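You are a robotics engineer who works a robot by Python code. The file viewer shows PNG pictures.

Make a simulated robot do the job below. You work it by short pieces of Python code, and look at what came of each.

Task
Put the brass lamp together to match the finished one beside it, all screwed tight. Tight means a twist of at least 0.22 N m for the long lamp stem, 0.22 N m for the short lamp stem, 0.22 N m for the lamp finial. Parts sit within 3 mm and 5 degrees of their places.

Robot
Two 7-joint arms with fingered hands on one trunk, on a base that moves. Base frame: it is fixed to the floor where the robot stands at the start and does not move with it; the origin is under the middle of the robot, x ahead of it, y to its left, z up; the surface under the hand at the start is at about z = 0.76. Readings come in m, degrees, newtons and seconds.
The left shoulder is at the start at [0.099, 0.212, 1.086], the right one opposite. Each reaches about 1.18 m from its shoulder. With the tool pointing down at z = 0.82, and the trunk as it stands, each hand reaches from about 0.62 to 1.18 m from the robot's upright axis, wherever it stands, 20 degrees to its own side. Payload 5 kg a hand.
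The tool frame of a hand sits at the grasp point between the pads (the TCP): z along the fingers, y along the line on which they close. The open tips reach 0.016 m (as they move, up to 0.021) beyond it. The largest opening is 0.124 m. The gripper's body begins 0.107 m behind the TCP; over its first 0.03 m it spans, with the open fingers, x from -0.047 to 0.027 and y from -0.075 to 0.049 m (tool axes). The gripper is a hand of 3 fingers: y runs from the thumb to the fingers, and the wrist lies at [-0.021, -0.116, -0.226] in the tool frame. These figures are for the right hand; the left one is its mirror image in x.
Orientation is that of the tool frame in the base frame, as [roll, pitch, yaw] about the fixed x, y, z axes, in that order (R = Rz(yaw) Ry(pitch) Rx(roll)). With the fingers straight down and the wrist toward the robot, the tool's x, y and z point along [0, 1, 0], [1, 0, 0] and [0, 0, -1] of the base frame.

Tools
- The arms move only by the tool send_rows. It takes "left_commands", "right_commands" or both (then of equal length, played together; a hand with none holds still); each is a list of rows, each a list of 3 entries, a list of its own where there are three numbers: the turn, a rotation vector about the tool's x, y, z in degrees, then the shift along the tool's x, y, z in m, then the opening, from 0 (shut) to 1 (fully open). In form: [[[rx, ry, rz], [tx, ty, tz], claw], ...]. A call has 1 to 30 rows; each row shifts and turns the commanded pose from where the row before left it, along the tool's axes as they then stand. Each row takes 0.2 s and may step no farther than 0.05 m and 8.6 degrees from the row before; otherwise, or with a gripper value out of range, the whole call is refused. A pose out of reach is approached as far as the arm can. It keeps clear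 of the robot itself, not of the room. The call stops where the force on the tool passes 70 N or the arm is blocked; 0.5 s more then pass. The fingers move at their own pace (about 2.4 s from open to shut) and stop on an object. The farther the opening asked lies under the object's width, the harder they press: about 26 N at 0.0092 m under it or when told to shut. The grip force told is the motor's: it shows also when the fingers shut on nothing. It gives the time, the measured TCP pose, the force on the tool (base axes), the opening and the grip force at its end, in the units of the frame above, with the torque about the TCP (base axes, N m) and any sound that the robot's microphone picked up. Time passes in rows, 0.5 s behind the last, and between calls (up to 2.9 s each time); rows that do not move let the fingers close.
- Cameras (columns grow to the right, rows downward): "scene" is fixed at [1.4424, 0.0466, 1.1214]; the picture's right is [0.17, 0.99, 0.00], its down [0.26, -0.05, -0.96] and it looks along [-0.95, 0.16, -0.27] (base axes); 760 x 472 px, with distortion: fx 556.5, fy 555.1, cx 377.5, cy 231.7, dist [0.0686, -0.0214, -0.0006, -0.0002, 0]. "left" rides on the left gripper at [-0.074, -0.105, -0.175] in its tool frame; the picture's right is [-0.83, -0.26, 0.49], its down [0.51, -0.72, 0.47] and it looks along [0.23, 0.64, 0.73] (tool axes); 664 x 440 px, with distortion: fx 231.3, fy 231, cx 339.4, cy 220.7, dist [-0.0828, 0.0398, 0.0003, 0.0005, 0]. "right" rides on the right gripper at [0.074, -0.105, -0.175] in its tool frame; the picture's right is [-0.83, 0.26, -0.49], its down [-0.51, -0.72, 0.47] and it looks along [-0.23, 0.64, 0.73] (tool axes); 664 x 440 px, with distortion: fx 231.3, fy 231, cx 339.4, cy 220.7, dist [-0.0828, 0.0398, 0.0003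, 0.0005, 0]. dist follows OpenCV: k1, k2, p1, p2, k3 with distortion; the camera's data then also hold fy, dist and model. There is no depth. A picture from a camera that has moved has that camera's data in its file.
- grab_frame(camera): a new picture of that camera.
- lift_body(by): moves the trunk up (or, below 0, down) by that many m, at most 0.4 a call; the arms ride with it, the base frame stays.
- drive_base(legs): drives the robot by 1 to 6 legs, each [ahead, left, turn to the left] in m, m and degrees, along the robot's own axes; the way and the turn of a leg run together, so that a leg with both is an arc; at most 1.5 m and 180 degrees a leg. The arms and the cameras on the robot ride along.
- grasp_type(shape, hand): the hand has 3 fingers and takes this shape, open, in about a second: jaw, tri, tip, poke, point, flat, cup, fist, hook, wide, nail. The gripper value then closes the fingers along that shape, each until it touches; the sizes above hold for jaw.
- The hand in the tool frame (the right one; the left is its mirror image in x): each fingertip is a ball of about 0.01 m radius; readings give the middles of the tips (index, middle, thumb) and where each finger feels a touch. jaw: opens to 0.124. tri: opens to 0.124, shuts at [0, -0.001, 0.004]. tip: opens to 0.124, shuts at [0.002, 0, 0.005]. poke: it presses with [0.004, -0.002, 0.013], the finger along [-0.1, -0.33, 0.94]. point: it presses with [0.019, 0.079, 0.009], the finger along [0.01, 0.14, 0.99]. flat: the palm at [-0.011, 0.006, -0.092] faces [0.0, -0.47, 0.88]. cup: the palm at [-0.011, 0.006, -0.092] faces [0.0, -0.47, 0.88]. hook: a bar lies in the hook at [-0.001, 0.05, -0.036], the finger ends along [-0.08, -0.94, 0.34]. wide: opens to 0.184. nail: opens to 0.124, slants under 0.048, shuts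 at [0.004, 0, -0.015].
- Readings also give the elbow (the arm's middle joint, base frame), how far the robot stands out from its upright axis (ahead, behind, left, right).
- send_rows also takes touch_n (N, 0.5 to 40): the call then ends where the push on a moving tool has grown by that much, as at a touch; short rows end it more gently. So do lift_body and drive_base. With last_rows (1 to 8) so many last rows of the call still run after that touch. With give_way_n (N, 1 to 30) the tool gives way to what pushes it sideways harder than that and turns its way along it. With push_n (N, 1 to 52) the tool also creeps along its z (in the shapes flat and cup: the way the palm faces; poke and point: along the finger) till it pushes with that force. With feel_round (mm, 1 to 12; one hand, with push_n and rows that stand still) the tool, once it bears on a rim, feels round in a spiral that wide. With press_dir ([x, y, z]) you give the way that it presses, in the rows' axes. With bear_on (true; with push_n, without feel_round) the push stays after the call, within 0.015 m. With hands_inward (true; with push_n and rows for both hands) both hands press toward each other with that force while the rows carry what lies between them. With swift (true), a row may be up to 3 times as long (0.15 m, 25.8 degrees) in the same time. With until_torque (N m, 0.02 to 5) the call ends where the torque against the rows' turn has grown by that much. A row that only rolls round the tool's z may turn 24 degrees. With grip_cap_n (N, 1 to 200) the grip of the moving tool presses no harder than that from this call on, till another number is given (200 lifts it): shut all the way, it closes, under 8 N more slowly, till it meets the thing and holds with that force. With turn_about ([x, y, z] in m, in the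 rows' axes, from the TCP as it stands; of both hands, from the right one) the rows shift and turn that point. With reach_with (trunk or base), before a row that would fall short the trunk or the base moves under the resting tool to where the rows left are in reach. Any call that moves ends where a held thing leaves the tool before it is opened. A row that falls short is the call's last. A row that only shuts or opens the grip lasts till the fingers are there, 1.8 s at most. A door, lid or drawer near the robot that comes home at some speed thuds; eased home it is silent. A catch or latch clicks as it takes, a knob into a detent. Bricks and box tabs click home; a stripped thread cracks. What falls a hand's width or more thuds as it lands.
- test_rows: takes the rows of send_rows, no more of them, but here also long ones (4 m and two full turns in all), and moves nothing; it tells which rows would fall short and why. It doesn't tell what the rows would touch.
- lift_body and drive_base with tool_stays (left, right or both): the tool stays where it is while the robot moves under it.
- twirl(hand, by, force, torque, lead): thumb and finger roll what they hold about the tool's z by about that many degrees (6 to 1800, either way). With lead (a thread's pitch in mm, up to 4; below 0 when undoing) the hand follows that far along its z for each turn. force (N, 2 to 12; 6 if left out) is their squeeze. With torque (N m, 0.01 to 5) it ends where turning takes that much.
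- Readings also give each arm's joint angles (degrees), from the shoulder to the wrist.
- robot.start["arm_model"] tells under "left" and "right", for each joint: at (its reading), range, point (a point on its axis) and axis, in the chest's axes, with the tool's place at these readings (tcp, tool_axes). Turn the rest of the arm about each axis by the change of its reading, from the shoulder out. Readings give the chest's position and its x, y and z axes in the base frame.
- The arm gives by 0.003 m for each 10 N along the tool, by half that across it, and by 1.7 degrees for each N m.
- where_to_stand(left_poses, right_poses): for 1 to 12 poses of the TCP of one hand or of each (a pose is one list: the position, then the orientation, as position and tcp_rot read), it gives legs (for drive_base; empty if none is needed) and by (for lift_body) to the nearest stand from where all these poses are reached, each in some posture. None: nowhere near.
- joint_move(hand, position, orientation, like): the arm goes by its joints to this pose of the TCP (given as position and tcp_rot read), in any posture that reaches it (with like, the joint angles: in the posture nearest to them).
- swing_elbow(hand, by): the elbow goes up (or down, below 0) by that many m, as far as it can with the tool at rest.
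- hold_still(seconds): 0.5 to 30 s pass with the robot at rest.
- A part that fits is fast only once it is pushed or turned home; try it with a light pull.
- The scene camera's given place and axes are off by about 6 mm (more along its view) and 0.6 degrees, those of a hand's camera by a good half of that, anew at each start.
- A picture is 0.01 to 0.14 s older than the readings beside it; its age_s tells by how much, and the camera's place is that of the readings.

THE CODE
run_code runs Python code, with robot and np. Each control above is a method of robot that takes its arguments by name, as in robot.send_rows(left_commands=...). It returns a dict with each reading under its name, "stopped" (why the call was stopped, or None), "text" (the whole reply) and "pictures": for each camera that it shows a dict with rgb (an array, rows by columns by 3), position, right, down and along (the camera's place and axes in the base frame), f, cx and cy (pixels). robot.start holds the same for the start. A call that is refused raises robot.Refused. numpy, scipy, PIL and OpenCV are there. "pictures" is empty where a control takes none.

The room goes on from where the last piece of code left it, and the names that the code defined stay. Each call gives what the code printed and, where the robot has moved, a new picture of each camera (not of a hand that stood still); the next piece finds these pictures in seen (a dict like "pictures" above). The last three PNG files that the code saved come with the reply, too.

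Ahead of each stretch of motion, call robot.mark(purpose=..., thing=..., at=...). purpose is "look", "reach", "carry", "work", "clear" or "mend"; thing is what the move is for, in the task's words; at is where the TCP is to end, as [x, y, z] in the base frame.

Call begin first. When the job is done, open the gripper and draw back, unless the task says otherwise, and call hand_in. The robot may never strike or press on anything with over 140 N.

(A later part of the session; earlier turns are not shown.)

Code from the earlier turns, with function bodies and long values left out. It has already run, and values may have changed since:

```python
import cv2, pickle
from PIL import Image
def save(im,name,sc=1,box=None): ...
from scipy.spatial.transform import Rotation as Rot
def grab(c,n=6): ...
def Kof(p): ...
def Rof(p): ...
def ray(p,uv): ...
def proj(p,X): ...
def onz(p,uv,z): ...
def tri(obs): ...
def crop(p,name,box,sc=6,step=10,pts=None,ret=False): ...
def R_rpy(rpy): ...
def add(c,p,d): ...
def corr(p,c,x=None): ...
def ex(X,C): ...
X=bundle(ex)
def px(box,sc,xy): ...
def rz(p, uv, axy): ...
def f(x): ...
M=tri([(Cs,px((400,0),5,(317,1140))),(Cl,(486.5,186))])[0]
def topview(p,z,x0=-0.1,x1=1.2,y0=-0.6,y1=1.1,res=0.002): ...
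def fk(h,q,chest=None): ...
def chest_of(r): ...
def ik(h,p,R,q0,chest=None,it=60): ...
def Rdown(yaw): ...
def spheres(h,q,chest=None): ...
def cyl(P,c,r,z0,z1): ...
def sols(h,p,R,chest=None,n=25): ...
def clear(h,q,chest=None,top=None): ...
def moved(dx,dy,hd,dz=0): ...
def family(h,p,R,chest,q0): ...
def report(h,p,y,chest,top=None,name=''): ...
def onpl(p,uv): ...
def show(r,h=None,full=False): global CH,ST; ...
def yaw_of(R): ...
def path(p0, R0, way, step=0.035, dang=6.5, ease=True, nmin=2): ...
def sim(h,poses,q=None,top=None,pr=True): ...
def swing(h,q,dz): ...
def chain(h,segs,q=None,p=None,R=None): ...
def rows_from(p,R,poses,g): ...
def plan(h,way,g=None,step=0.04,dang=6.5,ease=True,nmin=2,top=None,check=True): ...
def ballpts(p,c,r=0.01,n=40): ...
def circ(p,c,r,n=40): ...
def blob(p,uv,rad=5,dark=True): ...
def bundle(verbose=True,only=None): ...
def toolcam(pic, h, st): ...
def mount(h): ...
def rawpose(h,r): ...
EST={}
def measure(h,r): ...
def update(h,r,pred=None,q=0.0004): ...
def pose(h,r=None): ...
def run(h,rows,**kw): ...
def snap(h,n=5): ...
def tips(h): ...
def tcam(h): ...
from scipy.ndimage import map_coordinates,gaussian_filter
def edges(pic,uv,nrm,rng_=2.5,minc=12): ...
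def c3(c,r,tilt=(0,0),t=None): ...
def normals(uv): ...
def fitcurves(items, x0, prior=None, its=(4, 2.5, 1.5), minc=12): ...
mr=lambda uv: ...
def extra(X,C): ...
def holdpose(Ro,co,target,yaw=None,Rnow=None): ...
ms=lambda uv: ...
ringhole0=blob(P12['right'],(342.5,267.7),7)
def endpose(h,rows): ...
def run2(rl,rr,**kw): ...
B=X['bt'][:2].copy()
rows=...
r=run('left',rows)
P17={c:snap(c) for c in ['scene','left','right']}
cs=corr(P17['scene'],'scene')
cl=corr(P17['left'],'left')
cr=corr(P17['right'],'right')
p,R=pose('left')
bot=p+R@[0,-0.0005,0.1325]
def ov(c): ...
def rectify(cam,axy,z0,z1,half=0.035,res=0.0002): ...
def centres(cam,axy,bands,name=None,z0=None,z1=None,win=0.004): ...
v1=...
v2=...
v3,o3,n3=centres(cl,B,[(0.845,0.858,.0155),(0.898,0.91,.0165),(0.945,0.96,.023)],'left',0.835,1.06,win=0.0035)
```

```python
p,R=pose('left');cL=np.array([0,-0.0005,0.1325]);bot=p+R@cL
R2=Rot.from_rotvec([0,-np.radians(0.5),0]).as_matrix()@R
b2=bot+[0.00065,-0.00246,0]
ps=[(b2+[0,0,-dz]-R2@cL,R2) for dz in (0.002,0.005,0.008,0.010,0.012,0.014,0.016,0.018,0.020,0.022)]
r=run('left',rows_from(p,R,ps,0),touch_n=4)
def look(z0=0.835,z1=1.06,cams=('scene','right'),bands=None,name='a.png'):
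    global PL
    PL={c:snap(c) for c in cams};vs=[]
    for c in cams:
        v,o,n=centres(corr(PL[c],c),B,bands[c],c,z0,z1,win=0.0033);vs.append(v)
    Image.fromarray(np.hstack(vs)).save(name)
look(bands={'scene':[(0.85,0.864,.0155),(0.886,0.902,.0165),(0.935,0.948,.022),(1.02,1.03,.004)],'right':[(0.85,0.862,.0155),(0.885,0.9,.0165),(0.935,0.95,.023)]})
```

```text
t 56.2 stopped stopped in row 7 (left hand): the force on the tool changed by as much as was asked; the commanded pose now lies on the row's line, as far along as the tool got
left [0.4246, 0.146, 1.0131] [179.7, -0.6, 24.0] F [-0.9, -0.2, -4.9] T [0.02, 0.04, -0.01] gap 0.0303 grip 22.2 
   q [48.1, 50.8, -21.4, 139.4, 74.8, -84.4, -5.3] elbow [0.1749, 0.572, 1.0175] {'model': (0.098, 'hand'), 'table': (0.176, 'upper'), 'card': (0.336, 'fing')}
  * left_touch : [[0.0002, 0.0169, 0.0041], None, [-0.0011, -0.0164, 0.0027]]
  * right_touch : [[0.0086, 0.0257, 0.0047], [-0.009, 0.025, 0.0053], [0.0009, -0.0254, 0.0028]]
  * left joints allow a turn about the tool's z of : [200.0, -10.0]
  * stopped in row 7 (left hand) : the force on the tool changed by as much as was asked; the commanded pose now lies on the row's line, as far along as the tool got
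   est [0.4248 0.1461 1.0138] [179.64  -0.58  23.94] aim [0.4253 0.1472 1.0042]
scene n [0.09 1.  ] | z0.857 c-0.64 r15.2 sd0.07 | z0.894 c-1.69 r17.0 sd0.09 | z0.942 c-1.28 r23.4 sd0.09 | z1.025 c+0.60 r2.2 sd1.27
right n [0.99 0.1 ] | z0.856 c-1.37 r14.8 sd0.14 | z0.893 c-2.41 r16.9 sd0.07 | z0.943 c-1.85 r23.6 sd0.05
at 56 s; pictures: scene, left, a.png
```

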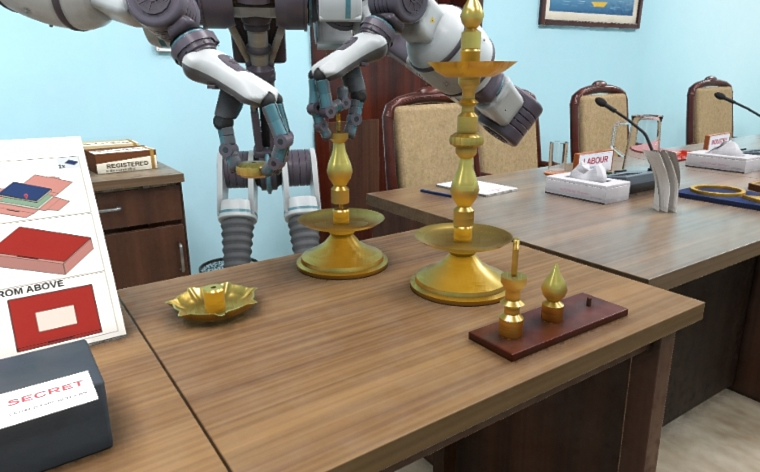

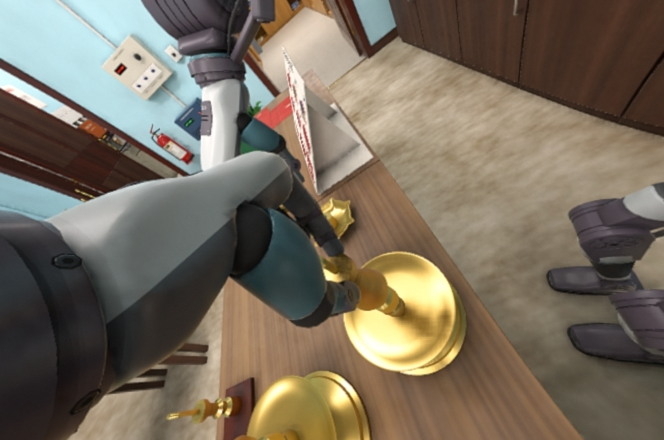

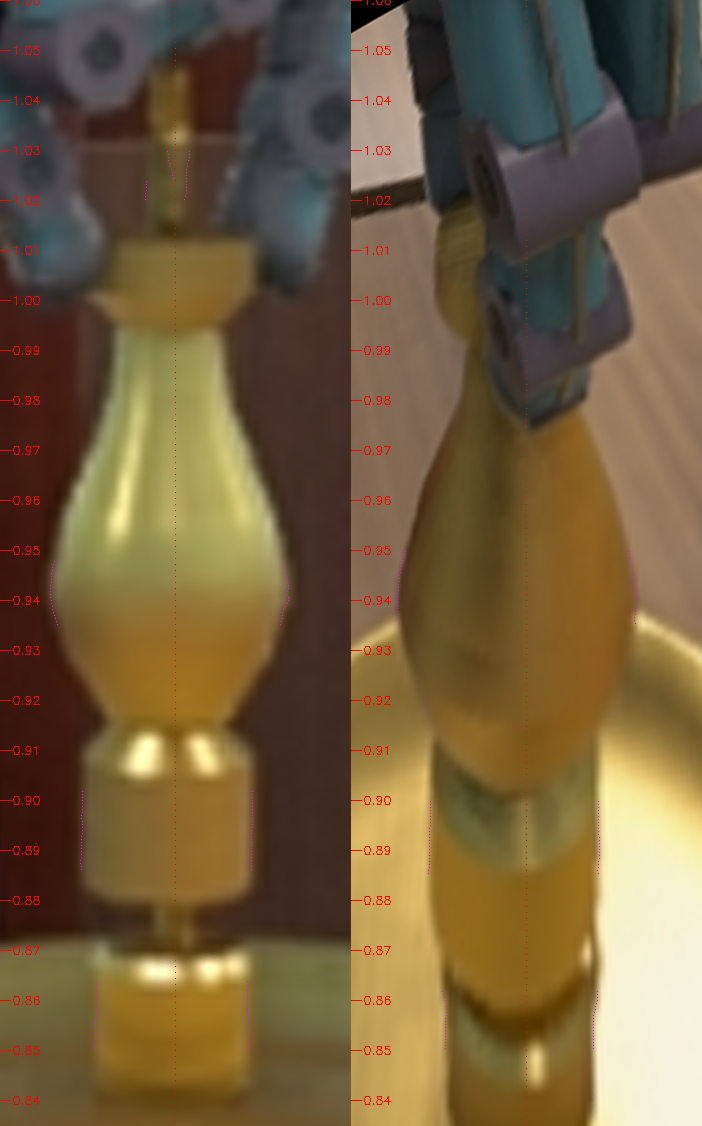

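```python
p,R=pose('left')
p2=p+[0.0010,0.0011,0]
ps=[(p2+[0,0,-dz],R) for dz in (-0.0003,-0.0003,0.001,0.002,0.004,0.006,0.008,0.010)]
r=run('left',rows_from(p,R,ps,0),touch_n=6)
bands={'scene':[(0.85,0.864,.0155),(0.886,0.902,.0165),(0.935,0.948,.022),(0.985,0.992,.0102)],'right':[(0.85,0.862,.0155),(0.885,0.9,.0165),(0.935,0.95,.023)]}
look(bands=bands)
```

```text
t 58.6 stopped stopped in row 8 (left hand): the force on the tool changed by as much as was asked; the commanded pose now lies on the row's line, as far along as the tool got
left [0.4247, 0.1464, 1.0059] [179.6, -0.7, 24.1] F [0.4, 1.8, -4.9] T [0.0, 0.01, 0.0] gap 0.03 grip 21.9 
   q [47.3, 50.9, -21.6, 139.2, 74.1, -83.8, -5.8] elbow [0.1702, 0.5746, 1.0145] {'model': (0.095, 'hand'), 'table': (0.174, 'upper'), 'card': (0.336, 'fing')}
  * left_touch : [[-0.0005, 0.0158, 0.0034], None, [0.0006, -0.0156, 0.0028]]
  * right_touch : [[0.0085, 0.0263, 0.0054], [-0.0086, 0.025, 0.0044], [0.0012, -0.0246, 0.0033]]
  * left joints allow a turn about the tool's z of : [200.0, -10.0]
  * stopped in row 8 (left hand) : the force on the tool changed by as much as was asked; the commanded pose now lies on the row's line, as far along as the tool got
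   est [0.4254 0.1462 1.0066] [179.63  -0.66  24.06] aim [0.4258 0.1472 1.0038]
scene n [0.09 1.  ] | z0.857 c-0.71 r15.1 sd0.07 | z0.894 c-0.47 r17.3 sd0.10 | z0.942 c-0.33 r22.8 sd0.14 | z0.988 c-0.27 r10.8 sd0.17
right n [0.99 0.1 ] | z0.856 c-0.83 r14.9 sd0.10 | z0.893 c-0.19 r16.8 sd0.04 | z0.943 c-0.14 r22.3 sd0.03
at 59 s; pictures: scene, left, a.png
```

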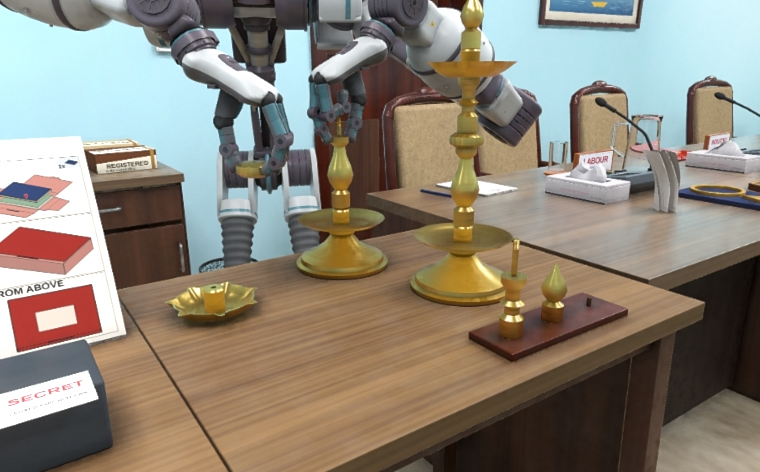

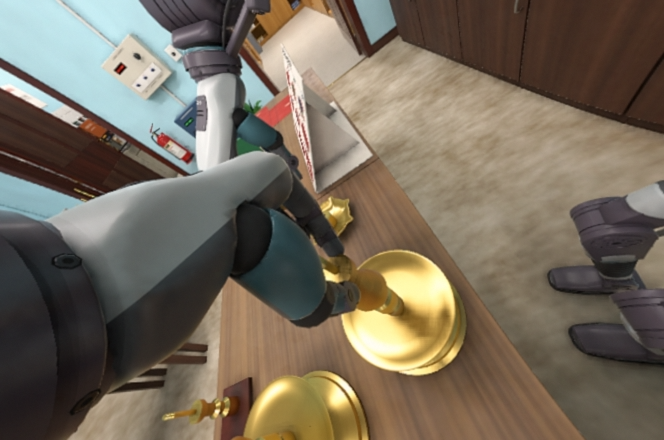

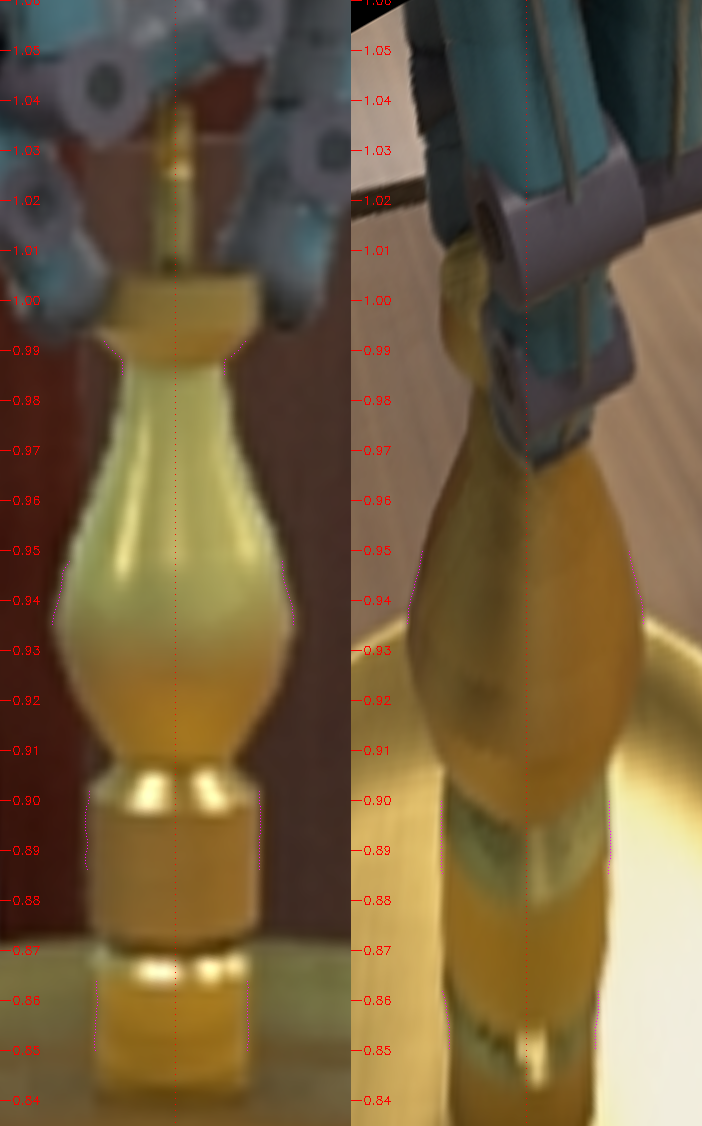

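```python
robot.mark(purpose='work',thing='long lamp stem',at=[0.426,0.145,1.002])
r=robot.twirl(hand='left',by=720,force=8,torque=0.15,lead=1.25);show(r,'left');update('left',r);print(r['left_fingertips'],EST['left'][0])
look(bands=bands)
```

```text
t 100.4 stopped None
left [0.4239, 0.1447, 1.0031] [179.6, -0.7, 24.0] F [-0.7, 0.3, 0.0] T [-0.05, -0.04, -0.02] gap 0.0398 grip 0.1 
   q [46.9, 50.9, -21.8, 139.2, 73.8, -83.4, -6.0] elbow [0.1687, 0.5752, 1.0129] {'model': (0.098, 'hand'), 'table': (0.174, 'upper'), 'card': (0.334, 'fing')}
  * right_touch : [[0.0094, 0.0252, 0.0049], [-0.0091, 0.0249, 0.0048], [0.0013, -0.0244, 0.0034]]
  * fingers rolled : 720.0
  * strokes : 21
[[-0.0025, 0.027, 0.0051], [0.0128, -0.0039, -0.062], [0.0013, -0.0293, 0.0022]] [0.4237 0.1447 1.0037]
scene n [0.09 1.  ] | z0.857 c-0.72 r15.2 sd0.08 | z0.894 c-0.51 r17.3 sd0.19 | z0.942 c-0.29 r22.1 sd0.12 | z0.988 c-0.28 r13.2 sd1.56
right n [0.99 0.1 ] | z0.856 c-0.69 r14.8 sd0.12 | z0.893 c+0.07 r16.7 sd0.13 | z0.943 c+0.17 r21.4 sd0.06
at 100 s; pictures: scene, left, a.png
```

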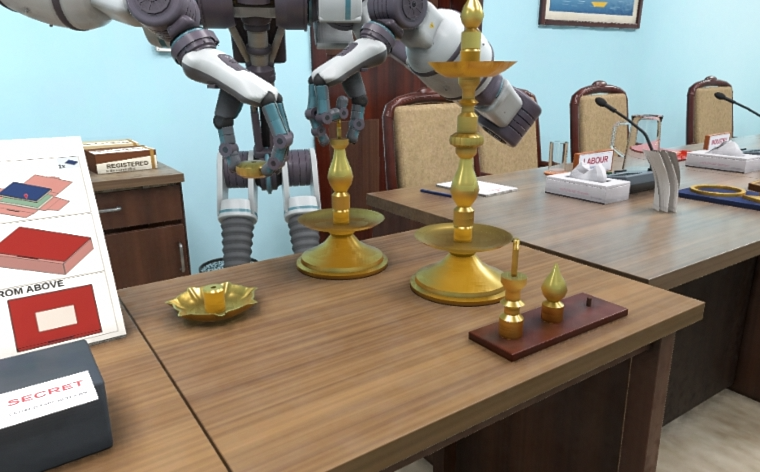

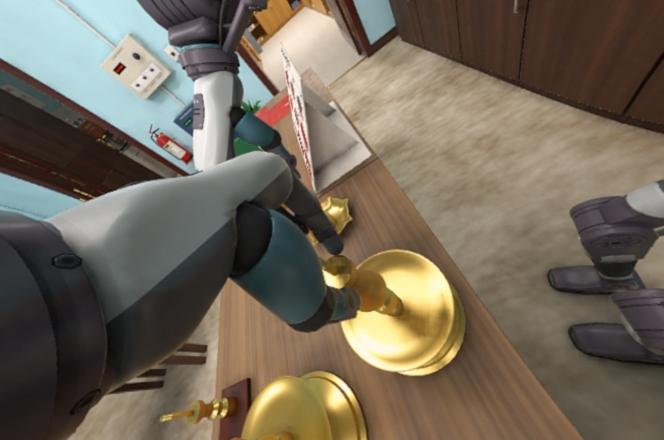

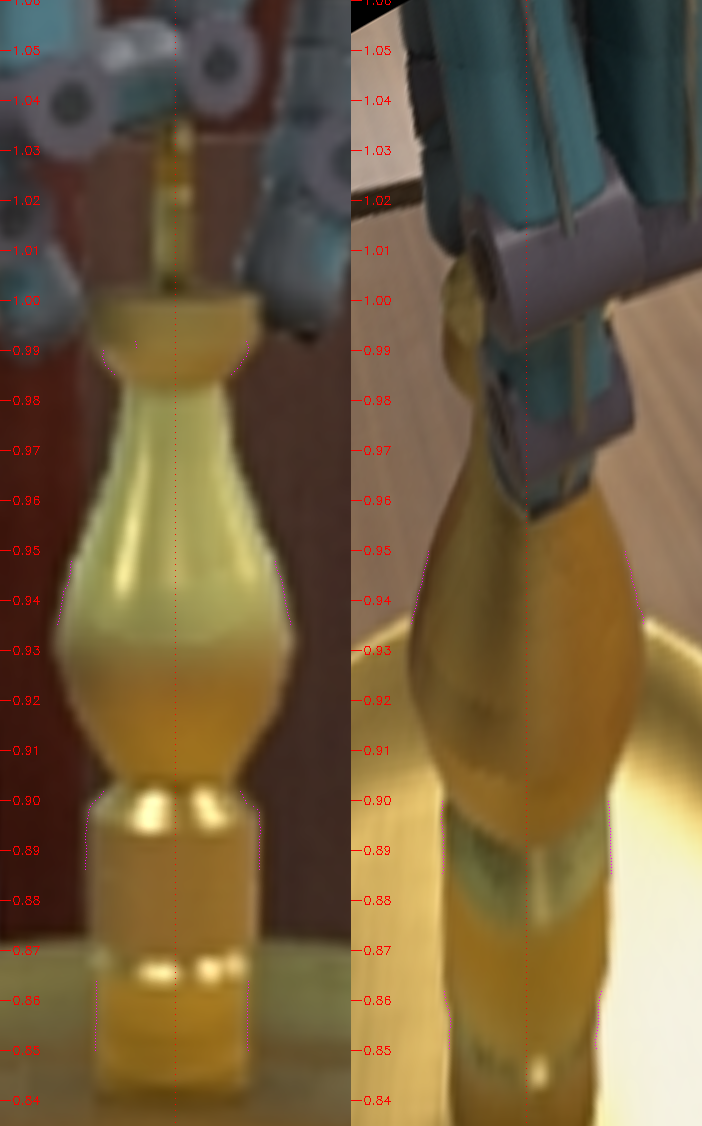

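```python
PLl=snap('left');tc=tcam('left');tc['rgb']=PLl['rgb'];p,R=pose('left')
x,sd,res,E=fitcurves([(tc,lambda x:c3([x[0],x[1],p[2]-1.0018],0.0168),lambda uv:(uv[:,0]>330)&(uv[:,1]<280))],[0,0],minc=6);print(x,res,len(E[0]))
crop(tc,'a.png',(300,225,380,315),10,pts=E[0])
cs=corr(PL['scene'],'scene')
Mx=M.copy()
vm,om,_=centres(cs,Mx,[(0.85,0.864,.0155),(0.925,0.935,.023),(1.03,1.045,.016),(1.155,1.17,.014)],'model',0.835,1.24)
vb,_,_=centres(cs,B,[(0.85,0.864,.0155)],'ours',0.835,1.24)
Image.fromarray(np.hstack([vb,vm])[900:]).save('b.png')
```

```text
[ 0.0017 -0.0014] 0.2709157743498525 28
model n [0.32 0.95] | z0.857 c-1.24 r15.0 sd0.26 | z0.930 c-1.37 r23.0 sd0.32 | z1.038 c-0.06 r17.3 sd1.11 | z1.163 c-1.63 r14.9 sd0.58
ours n [0.09 1.  ] | z0.857 c-0.72 r15.2 sd0.08
at 100 s; pictures: a.png, b.png
```

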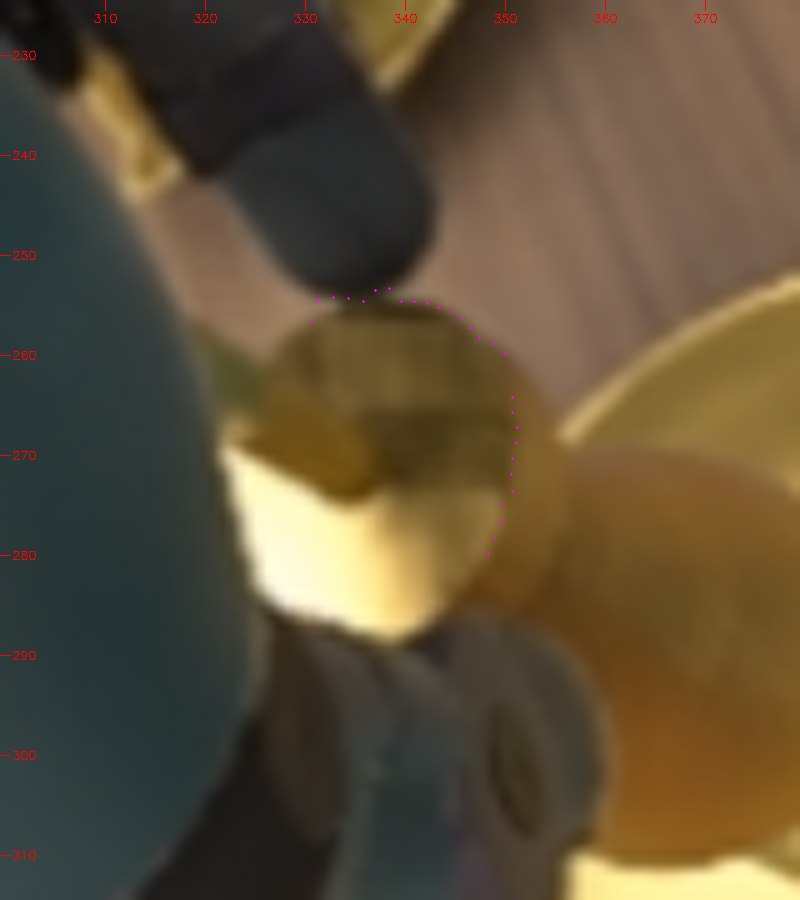

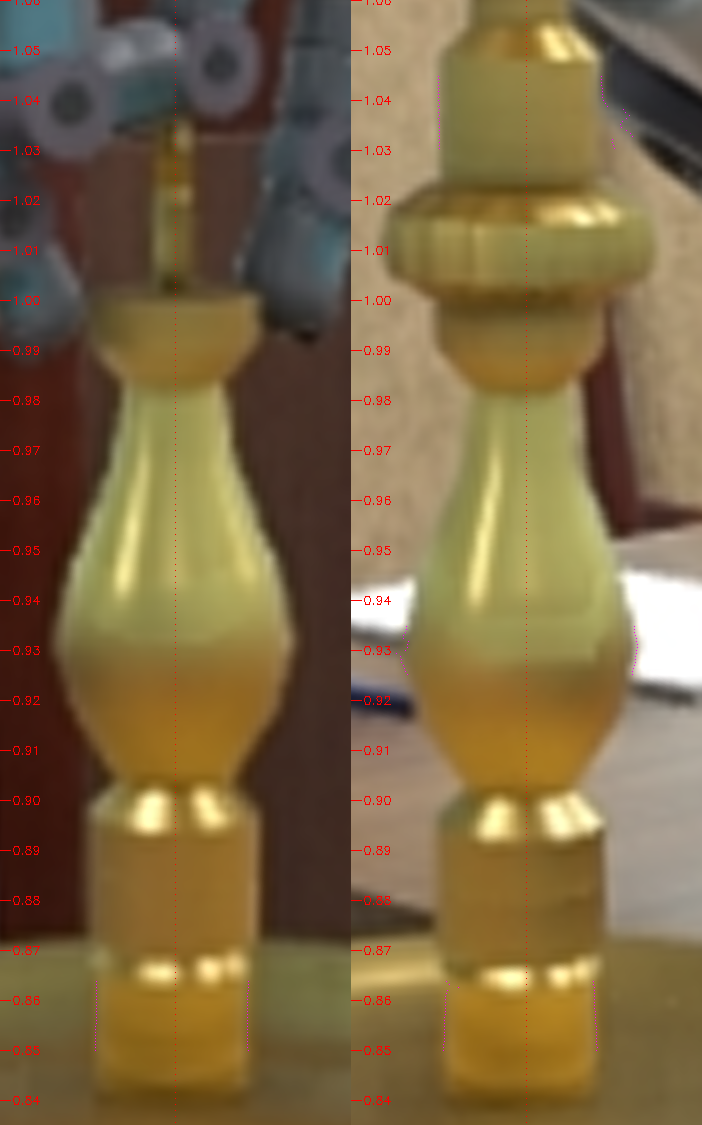

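```python
before=PL['scene']
r=run('left',[[[0,0,0],[0.0014,-0.0004,0.002],0.32]])
r=robot.twirl(hand='left',by=270,force=10,torque=0.33,lead=2.0);show(r,'left');update('left',r);print(r['left_fingertips'],EST['left'][0]);print(r['text'][-400:])
look(bands=bands)
Image.fromarray(np.hstack([crop(before,'',(290,195,395,285),7,ret=True),crop(PL['scene'],'',(290,195,395,285),7,ret=True)])).save('b.png')
```

```text
t 101.1 stopped None
left [0.4249, 0.1464, 1.004] [179.6, -0.7, 24.1] F [1.6, 0.2, 1.7] T [-0.05, 0.09, 0.0] gap 0.0406 grip 0.1 
   q [46.8, 51.1, -21.6, 139.0, 73.9, -83.3, -6.2] elbow [0.1658, 0.576, 1.0144] {'model': (0.096, 'hand'), 'table': (0.175, 'upper'), 'card': (0.336, 'fing')}
  * left_touch : [None, [0.0056, 0.0017, -0.0313], None]
  * right_touch : [[0.0092, 0.0258, 0.0052], [-0.0086, 0.0247, 0.0041], [0.0012, -0.0253, 0.0028]]
  * left joints allow a turn about the tool's z of : [200.0, -10.0]
   est [0.4248 0.1467 1.0044] [179.58  -0.68  24.08] aim [0.4249 0.1456 1.0017]
t 125.8 stopped None
left [0.425, 0.1458, 1.0012] [179.7, -0.5, 23.6] F [0.0, -0.2, -1.0] T [0.01, 0.0, 0.0] gap 0.04 grip 0.1 
   q [46.8, 51.1, -21.7, 138.9, 74.0, -83.3, -6.6] elbow [0.1658, 0.576, 1.0144] {'model': (0.095, 'hand'), 'table': (0.175, 'upper'), 'card': (0.335, 'fing')}
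  * left_mean force : [0.61, 0.67, 1.91]
  * right_mean force : [-0.12, 0.23, -1.99]
  * right_touch : [[0.0088, 0.025, 0.005], [-0.0087, 0.0249, 0.0048], [0.0006, -0.0256, 0.0045]]
  * fingers rolled : 268.0
  * strokes : 11
[[-0.001, 0.0278, 0.0046], [0.0119, -0.0044, -0.0594], [0.0008, -0.0303, 0.003]] [0.425  0.1464 1.0023]
5]]
right_joint angles: [121.9, 42.9, -111.0, 119.4, -106.5, 38.9, -155.9]
right_elbow: [0.3812, -0.514, 1.3292]
trunk travel left (down, up): [-0.475, 0.088]
robot x, y, heading: [-0.0483, -0.0049, 0.2]
stands out: [0.671, 0.26, 0.669, 0.6]
chest position: [-0.0085, -0.0011, 1.2931]
chest axes: [[0.921, 0.0001, -0.3895], [-0.0001, 1.0, 0.0], [0.3895, 0.0, 0.921]]
fingers rolled: 268.0
strokes: 11
scene n [0.09 1.  ] | z0.857 c-0.70 r15.1 sd0.07 | z0.894 c-0.45 r17.2 sd0.13 | z0.942 c-0.35 r21.7 sd0.16 | z0.988 c-0.04 r13.4 sd1.41
right n [0.99 0.1 ] | z0.856 c-0.44 r14.9 sd0.08 | z0.893 c+0.07 r16.7 sd0.09 | z0.943 c+0.14 r21.1 sd0.10
at 126 s; pictures: scene, a.png, b.png
```

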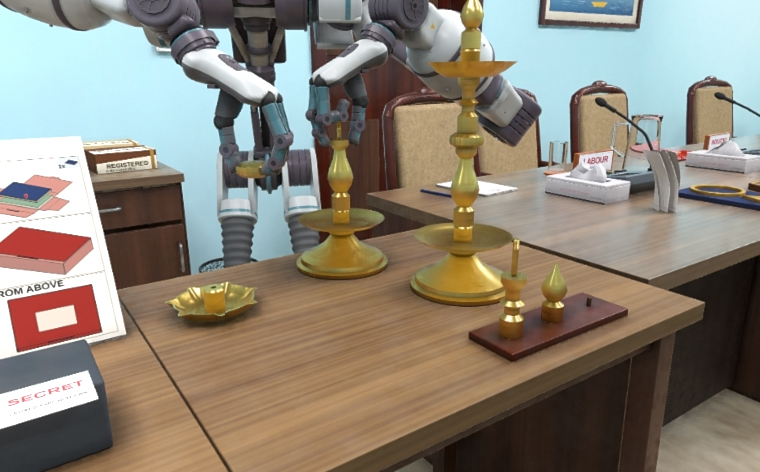

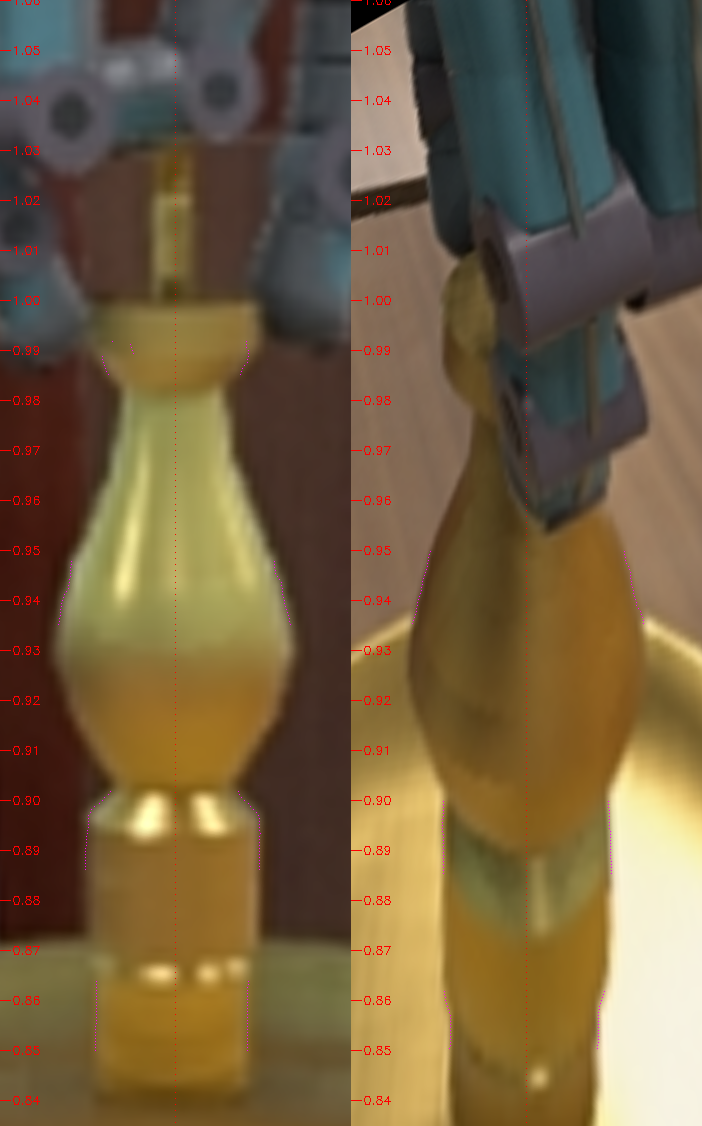

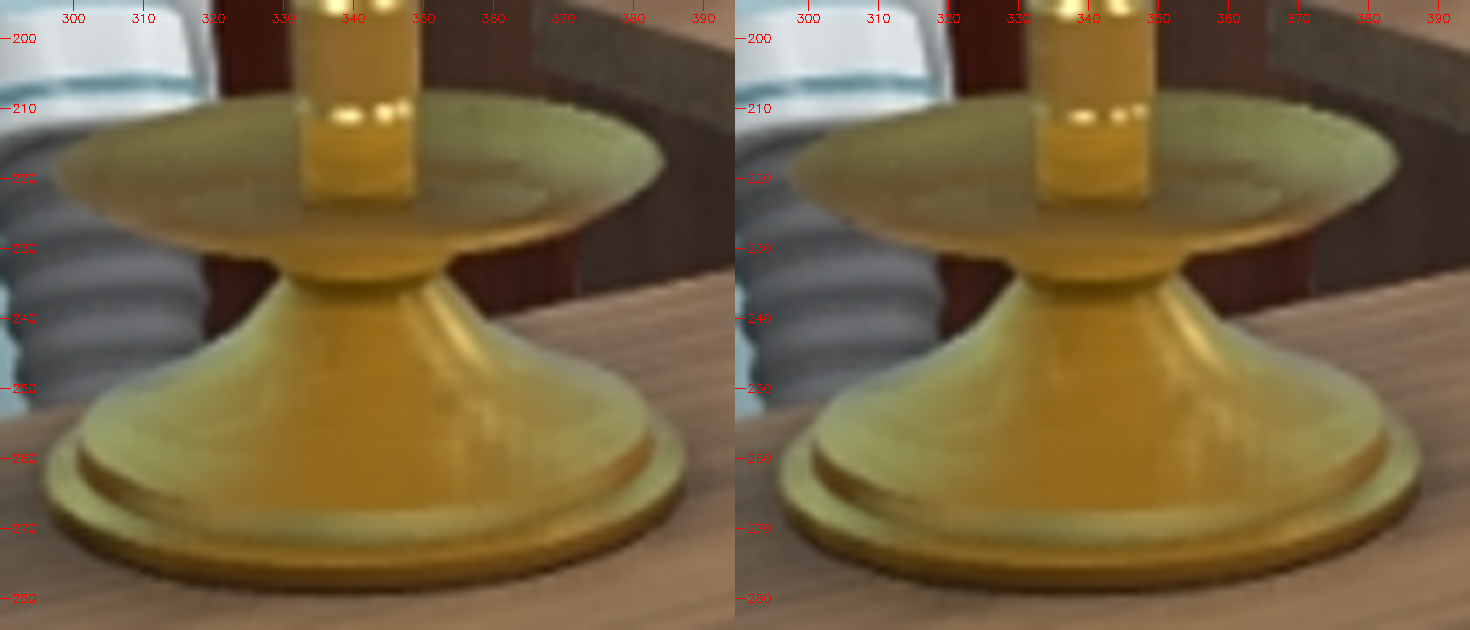

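```python
print([k for k in r.keys()][-8:],r['stopped'])
r=run('left',[[[0,0,0],[0,0,0],0.0]],grip_cap_n=24);print(r['left_fingertips'])
r=run('left',[[[0,0,1.5],[0,0,0],0.0]]*18,until_torque=0.33);print(r['left_fingertips'])
look(bands=bands)
Image.fromarray(np.hstack([crop(before,'',(290,195,395,285),7,ret=True),crop(PL['scene'],'',(290,195,395,285),7,ret=True)])).save('b.png')
```

```text
['trunk travel left (down, up)', 'robot x, y, heading', 'stands out', 'chest position', 'chest axes', 'fingers rolled', 'strokes', 'pictures'] None
t 127.1 stopped None
left [0.4249, 0.1459, 1.0012] [179.7, -0.5, 23.6] F [-0.8, 1.2, 1.0] T [0.01, -0.03, 0.0] gap 0.03 grip 11.1 
   q [46.8, 51.1, -21.7, 138.9, 74.0, -83.3, -6.6] elbow [0.1658, 0.576, 1.0144] {'model': (0.095, 'hand'), 'table': (0.175, 'upper'), 'card': (0.335, 'fing')}
  * left_mean force : [0.43, 0.07, 0.26]
  * left_touch : [[0.001, 0.0184, 0.0054], None, [0.0009, -0.0162, 0.0029]]
  * right_mean force : [0.06, 0.15, -1.9]
  * right_touch : [[0.0087, 0.0252, 0.0048], [-0.0093, 0.025, 0.0049], [0.0018, -0.0255, 0.0051]]
  * left joints allow a turn about the tool's z of : [200.0, -10.0]
   est [0.425  0.1464 1.0023] [179.68  -0.58  23.68] aim [0.425  0.1464 1.0023]
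[[-0.0017, 0.0239, 0.005], [0.0124, -0.0044, -0.0635], [-0.0004, -0.0237, 0.0032]]
t 132.6 stopped None
left [0.4255, 0.1465, 1.0026] [179.8, -0.8, -2.7] F [-3.2, 4.1, 2.8] T [0.01, -0.03, 0.33] gap 0.0289 grip 23.8 
   q [52.7, 49.0, -25.6, 131.4, 89.4, -88.7, -32.2] elbow [0.2004, 0.5643, 1.0169] {'model': (0.056, 'fore'), 'table': (0.179, 'upper'), 'card': (0.339, 'fing')}
  * left_touch : [[-0.001, 0.0168, 0.0043], None, [-0.0003, -0.0171, 0.0027]]
  * right_touch : [[0.0091, 0.0259, 0.0052], [-0.0083, 0.0256, 0.0046], [0.0001, -0.0257, 0.0032]]
  * left joints allow a turn about the tool's z of : [170.0, -40.0]
   est [0.4252 0.1466 1.0025] [179.88  -0.77  -2.91] aim [0.425  0.1464 1.0023]
[[-0.0019, 0.0229, 0.0058], [0.0113, -0.0024, -0.0707], [-0.0034, -0.0236, 0.0025]]
scene n [0.09 1.  ] | z0.857 c-0.75 r15.1 sd0.07 | z0.894 c-0.51 r17.2 sd0.15 | z0.942 c-0.41 r21.7 sd0.12 | z0.988 c-0.15 r14.4 sd0.65
right n [0.99 0.1 ] | z0.856 c-1.81 r16.6 sd0.45 | z0.893 c+0.44 r16.7 sd0.48 | z0.943 c+0.57 r21.0 sd0.07
at 133 s; pictures: scene, left, a.png, b.png
```

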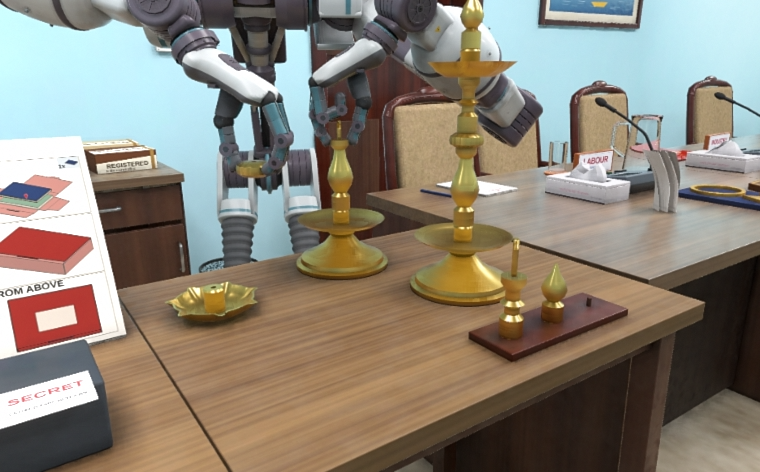

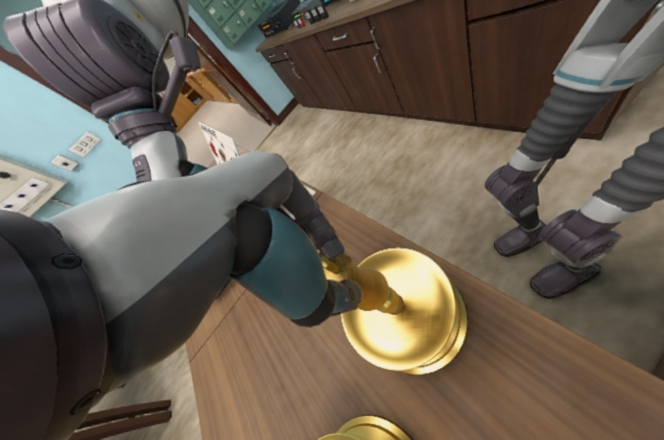

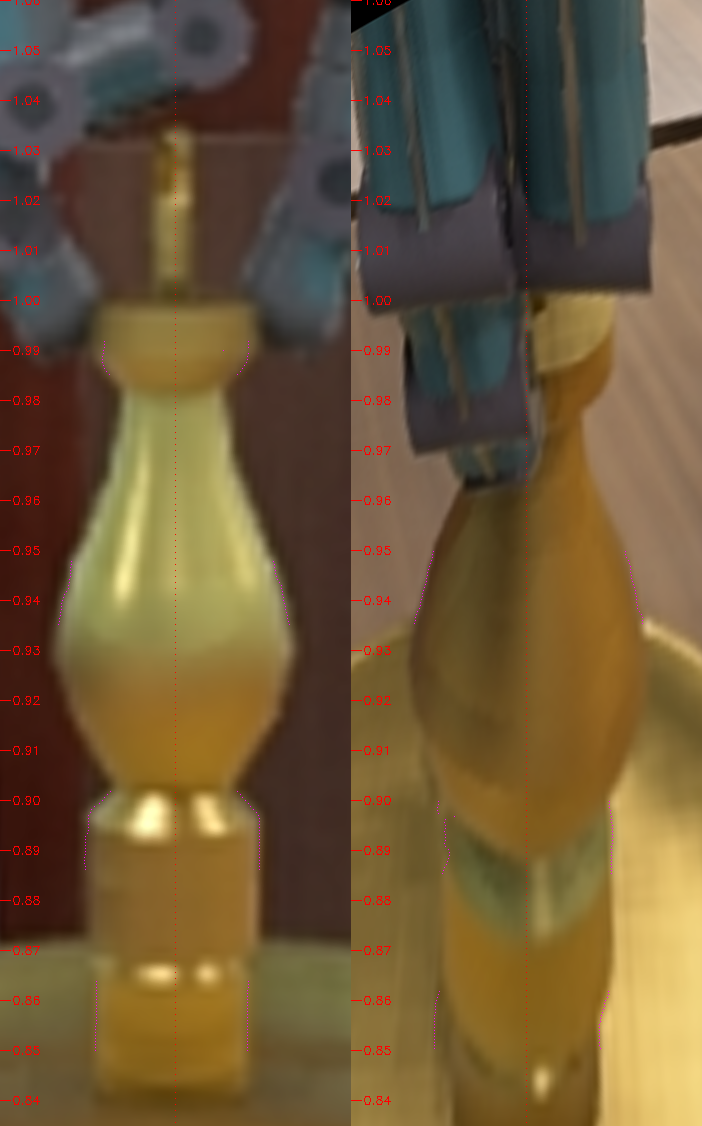

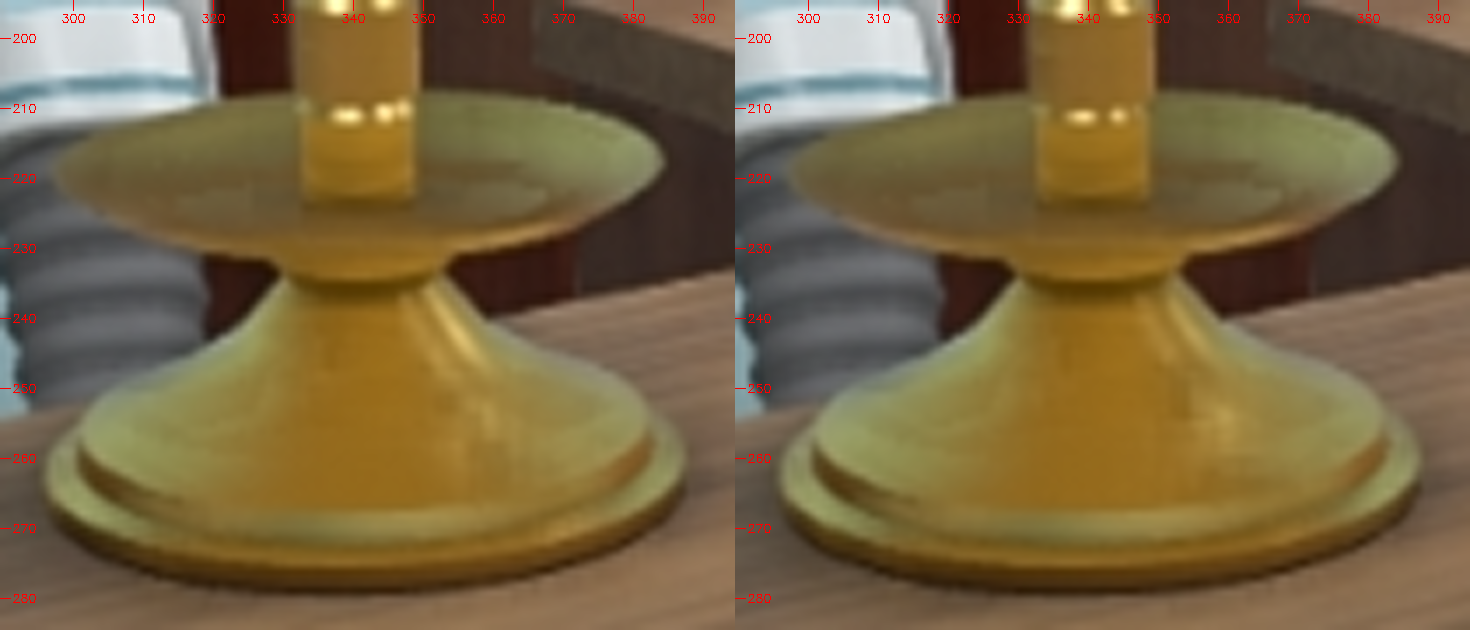

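```python
robot.mark(purpose='clear',thing='long lamp stem',at=[0.40,0.40,1.10])
r=run('left',[[[0,0,0],[0,0,0],0.31]])
p,R=pose('left')
rl=plan('left',[(p+[0,0,0.06],-90),([0.405,0.24,1.095],-85),([0.40,0.40,1.10],-80)],g=0.42,step=0.03)
rl[0][2]=0.31;rl[1][2]=0.34
Pr=snap('right');hole=blob(Pr,(341.9,269.1),7);ht=onz(tcam('right'),hole,-0.0045);print(hole,ringhole0,ht)
cR=ht+[0,0,0.0222]
R2=Rdown(45);tg=np.array([B[0],B[1],1.044])-R2@cR
rr=plan('right',[([0.52,0.04,1.055],56),(tg+[0.025,-0.028,0.014],47),(tg,45)],g=0,step=0.028)
r=run('left',rl[:]) if False else None
n=6
robot.mark(purpose='carry',thing='lamp ring',at=[B[0],B[1],1.018])
r=run2(rl,[[[0,0,0],[0,0,0],0.0]]*n+rr)
PL={c:snap(c) for c in ['scene','left','right']}
v1,_,_=centres(corr(PL['scene'],'scene'),B,[(0.993,0.998,.0168),(1.006,1.018,.004),(1.02,1.032,.004),(1.051,1.057,.027)],'scene',0.97,1.10,win=0.003)
v2,_,_=centres(corr(PL['left'],'left'),B,[(0.993,0.998,.0168),(1.012,1.03,.004),(1.051,1.057,.027)],'left',0.97,1.10,win=0.003)
v3,_,_=centres(corr(PL['right'],'right'),B,[(0.92,0.93,.023)],'right',0.97,1.10,win=0.003)
Image.fromarray(cv2.resize(np.hstack([v1,v2,v3]),None,fx=1.4,fy=1.4)).save('a.png')
```

```text
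t 135.4 stopped None
left [0.4253, 0.1469, 1.002] [179.8, -0.6, -1.5] F [-0.4, 0.2, -0.7] T [0.02, 0.01, 0.02] gap 0.0383 grip 0.0 
   q [52.2, 49.3, -25.3, 131.8, 89.0, -88.1, -31.4] elbow [0.1969, 0.5636, 1.0204] {'model': (0.058, 'fore'), 'table': (0.179, 'upper'), 'card': (0.339, 'fing')}
  * left_mean force : [-0.9, 0.02, 0.23]
  * right_mean force : [0.2, -0.16, -2.07]
  * right_touch : [[0.0089, 0.0252, 0.0054], [-0.0091, 0.0243, 0.005], [0.0014, -0.0259, 0.0041]]
  * left joints allow a turn about the tool's z of : [170.0, -40.0]
   est [0.4251 0.1468 1.0024] [179.79  -0.72  -2.13] aim [0.4252 0.1466 1.0025]
left bad 0 q [ 22.  67.  23. 124. 110. -95. -45.] elbow [0.04 0.66 1.11] margin (11, 4) {'model': (0.062, 'fore'), 'table': (0.184, 'upper'), 'card': (0.34, 'fing')}
13 rows; every row is in reach
(np.float64(341.6167977126519), np.float64(269.19998808672864)) (np.float64(342.4946574481458), np.float64(269.11238214959144)) [ 0.0008 -0.0015 -0.0045]
right bad 0 q [ 127.   24. -102.  132. -122.   63. -105.] elbow [ 0.45 -0.37  1.39] margin (12, 4) {'model': (0.105, 'fing'), 'table': (0.378, 'fore'), 'card': (0.167, 'fore')}
11 rows; every row is in reach
t 139.2 stopped None
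left [0.4047, 0.3997, 1.0995] [-179.6, 0.0, 8.8] F [0.0, -0.4, -0.1] T [0.0, 0.0, 0.02] gap 0.0501 grip 0.0 
   q [24.4, 66.5, 20.9, 123.4, 109.8, -96.4, -44.9] elbow [0.0457, 0.654, 1.1051] {'model': (0.073, 'fing'), 'table': (0.266, 'upper'), 'card': (0.595, 'fing')}
right [0.4273, 0.1453, 1.0631] [-180.0, 0.0, 135.1] F [0.4, -1.1, -1.6] T [-0.02, 0.03, -0.02] gap 0.044 grip 15.9 
   q [126.5, 24.2, -101.6, 132.8, -121.3, 63.1, -105.5] elbow [0.4487, -0.3778, 1.3831] {'model': (0.107, 'fing'), 'table': (0.444, 'upper'), 'card': (0.285, 'fore')}
  * right_touch : [[0.0089, 0.0261, 0.0054], [-0.0087, 0.0256, 0.0053], [0.0003, -0.0256, 0.0031]]
  * left joints allow a turn about the tool's z of : [140.0, -70.0]
  * right joints allow a turn about the tool's z of : [340.0, -40.0]
   est left [0.4039 0.4    1.1   ] [-179.63   -0.07    8.73] aim [0.4 0.4 1.1]
   est right [0.4275 0.1452 1.0627] [-179.99    0.02  135.05] aim [0.428  0.1458 1.0617]
scene n [0.09 1.  ] | z0.996 c-0.54 r17.1 sd0.04 | z1.012 c-0.66 r3.9 sd0.03 | z1.026 c-0.44 r3.7 sd0.76 | z1.054 c-2.00 r28.1 sd0.74
left n [-0.95 -0.31] | z0.996 c-0.95 r16.7 sd0.32 | z1.021 c-1.43 r2.9 sd0.98 | z1.054 c-1.78 r27.8 sd1.58
numpy/_core/fromnumeric.py:3860: RuntimeWarning: Mean of empty slice.
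  return _methods._mean(a, axis=axis, dtype=dtype,
numpy/_core/_methods.py:144: RuntimeWarning: invalid value encountered in scalar divide
  ret = ret.dtype.type(ret / rcount)
numpy/_core/_methods.py:222: RuntimeWarning: Degrees of freedom <= 0 for slice
  ret = _var(a, axis=axis, dtype=dtype, out=out, ddof=ddof,
numpy/_core/_methods.py:180: RuntimeWarning: invalid value encountered in divide
  arrmean = um.true_divide(arrmean, div, out=arrmean,
numpy/_core/_methods.py:214: RuntimeWarning: invalid value encountered in scalar divide
  ret = ret.dtype.type(ret / rcount)
right n [ 0.17 -0.99] | z0.925 c+nan rnan sdnan
at 139 s; pictures: scene, right, left, a.png
```

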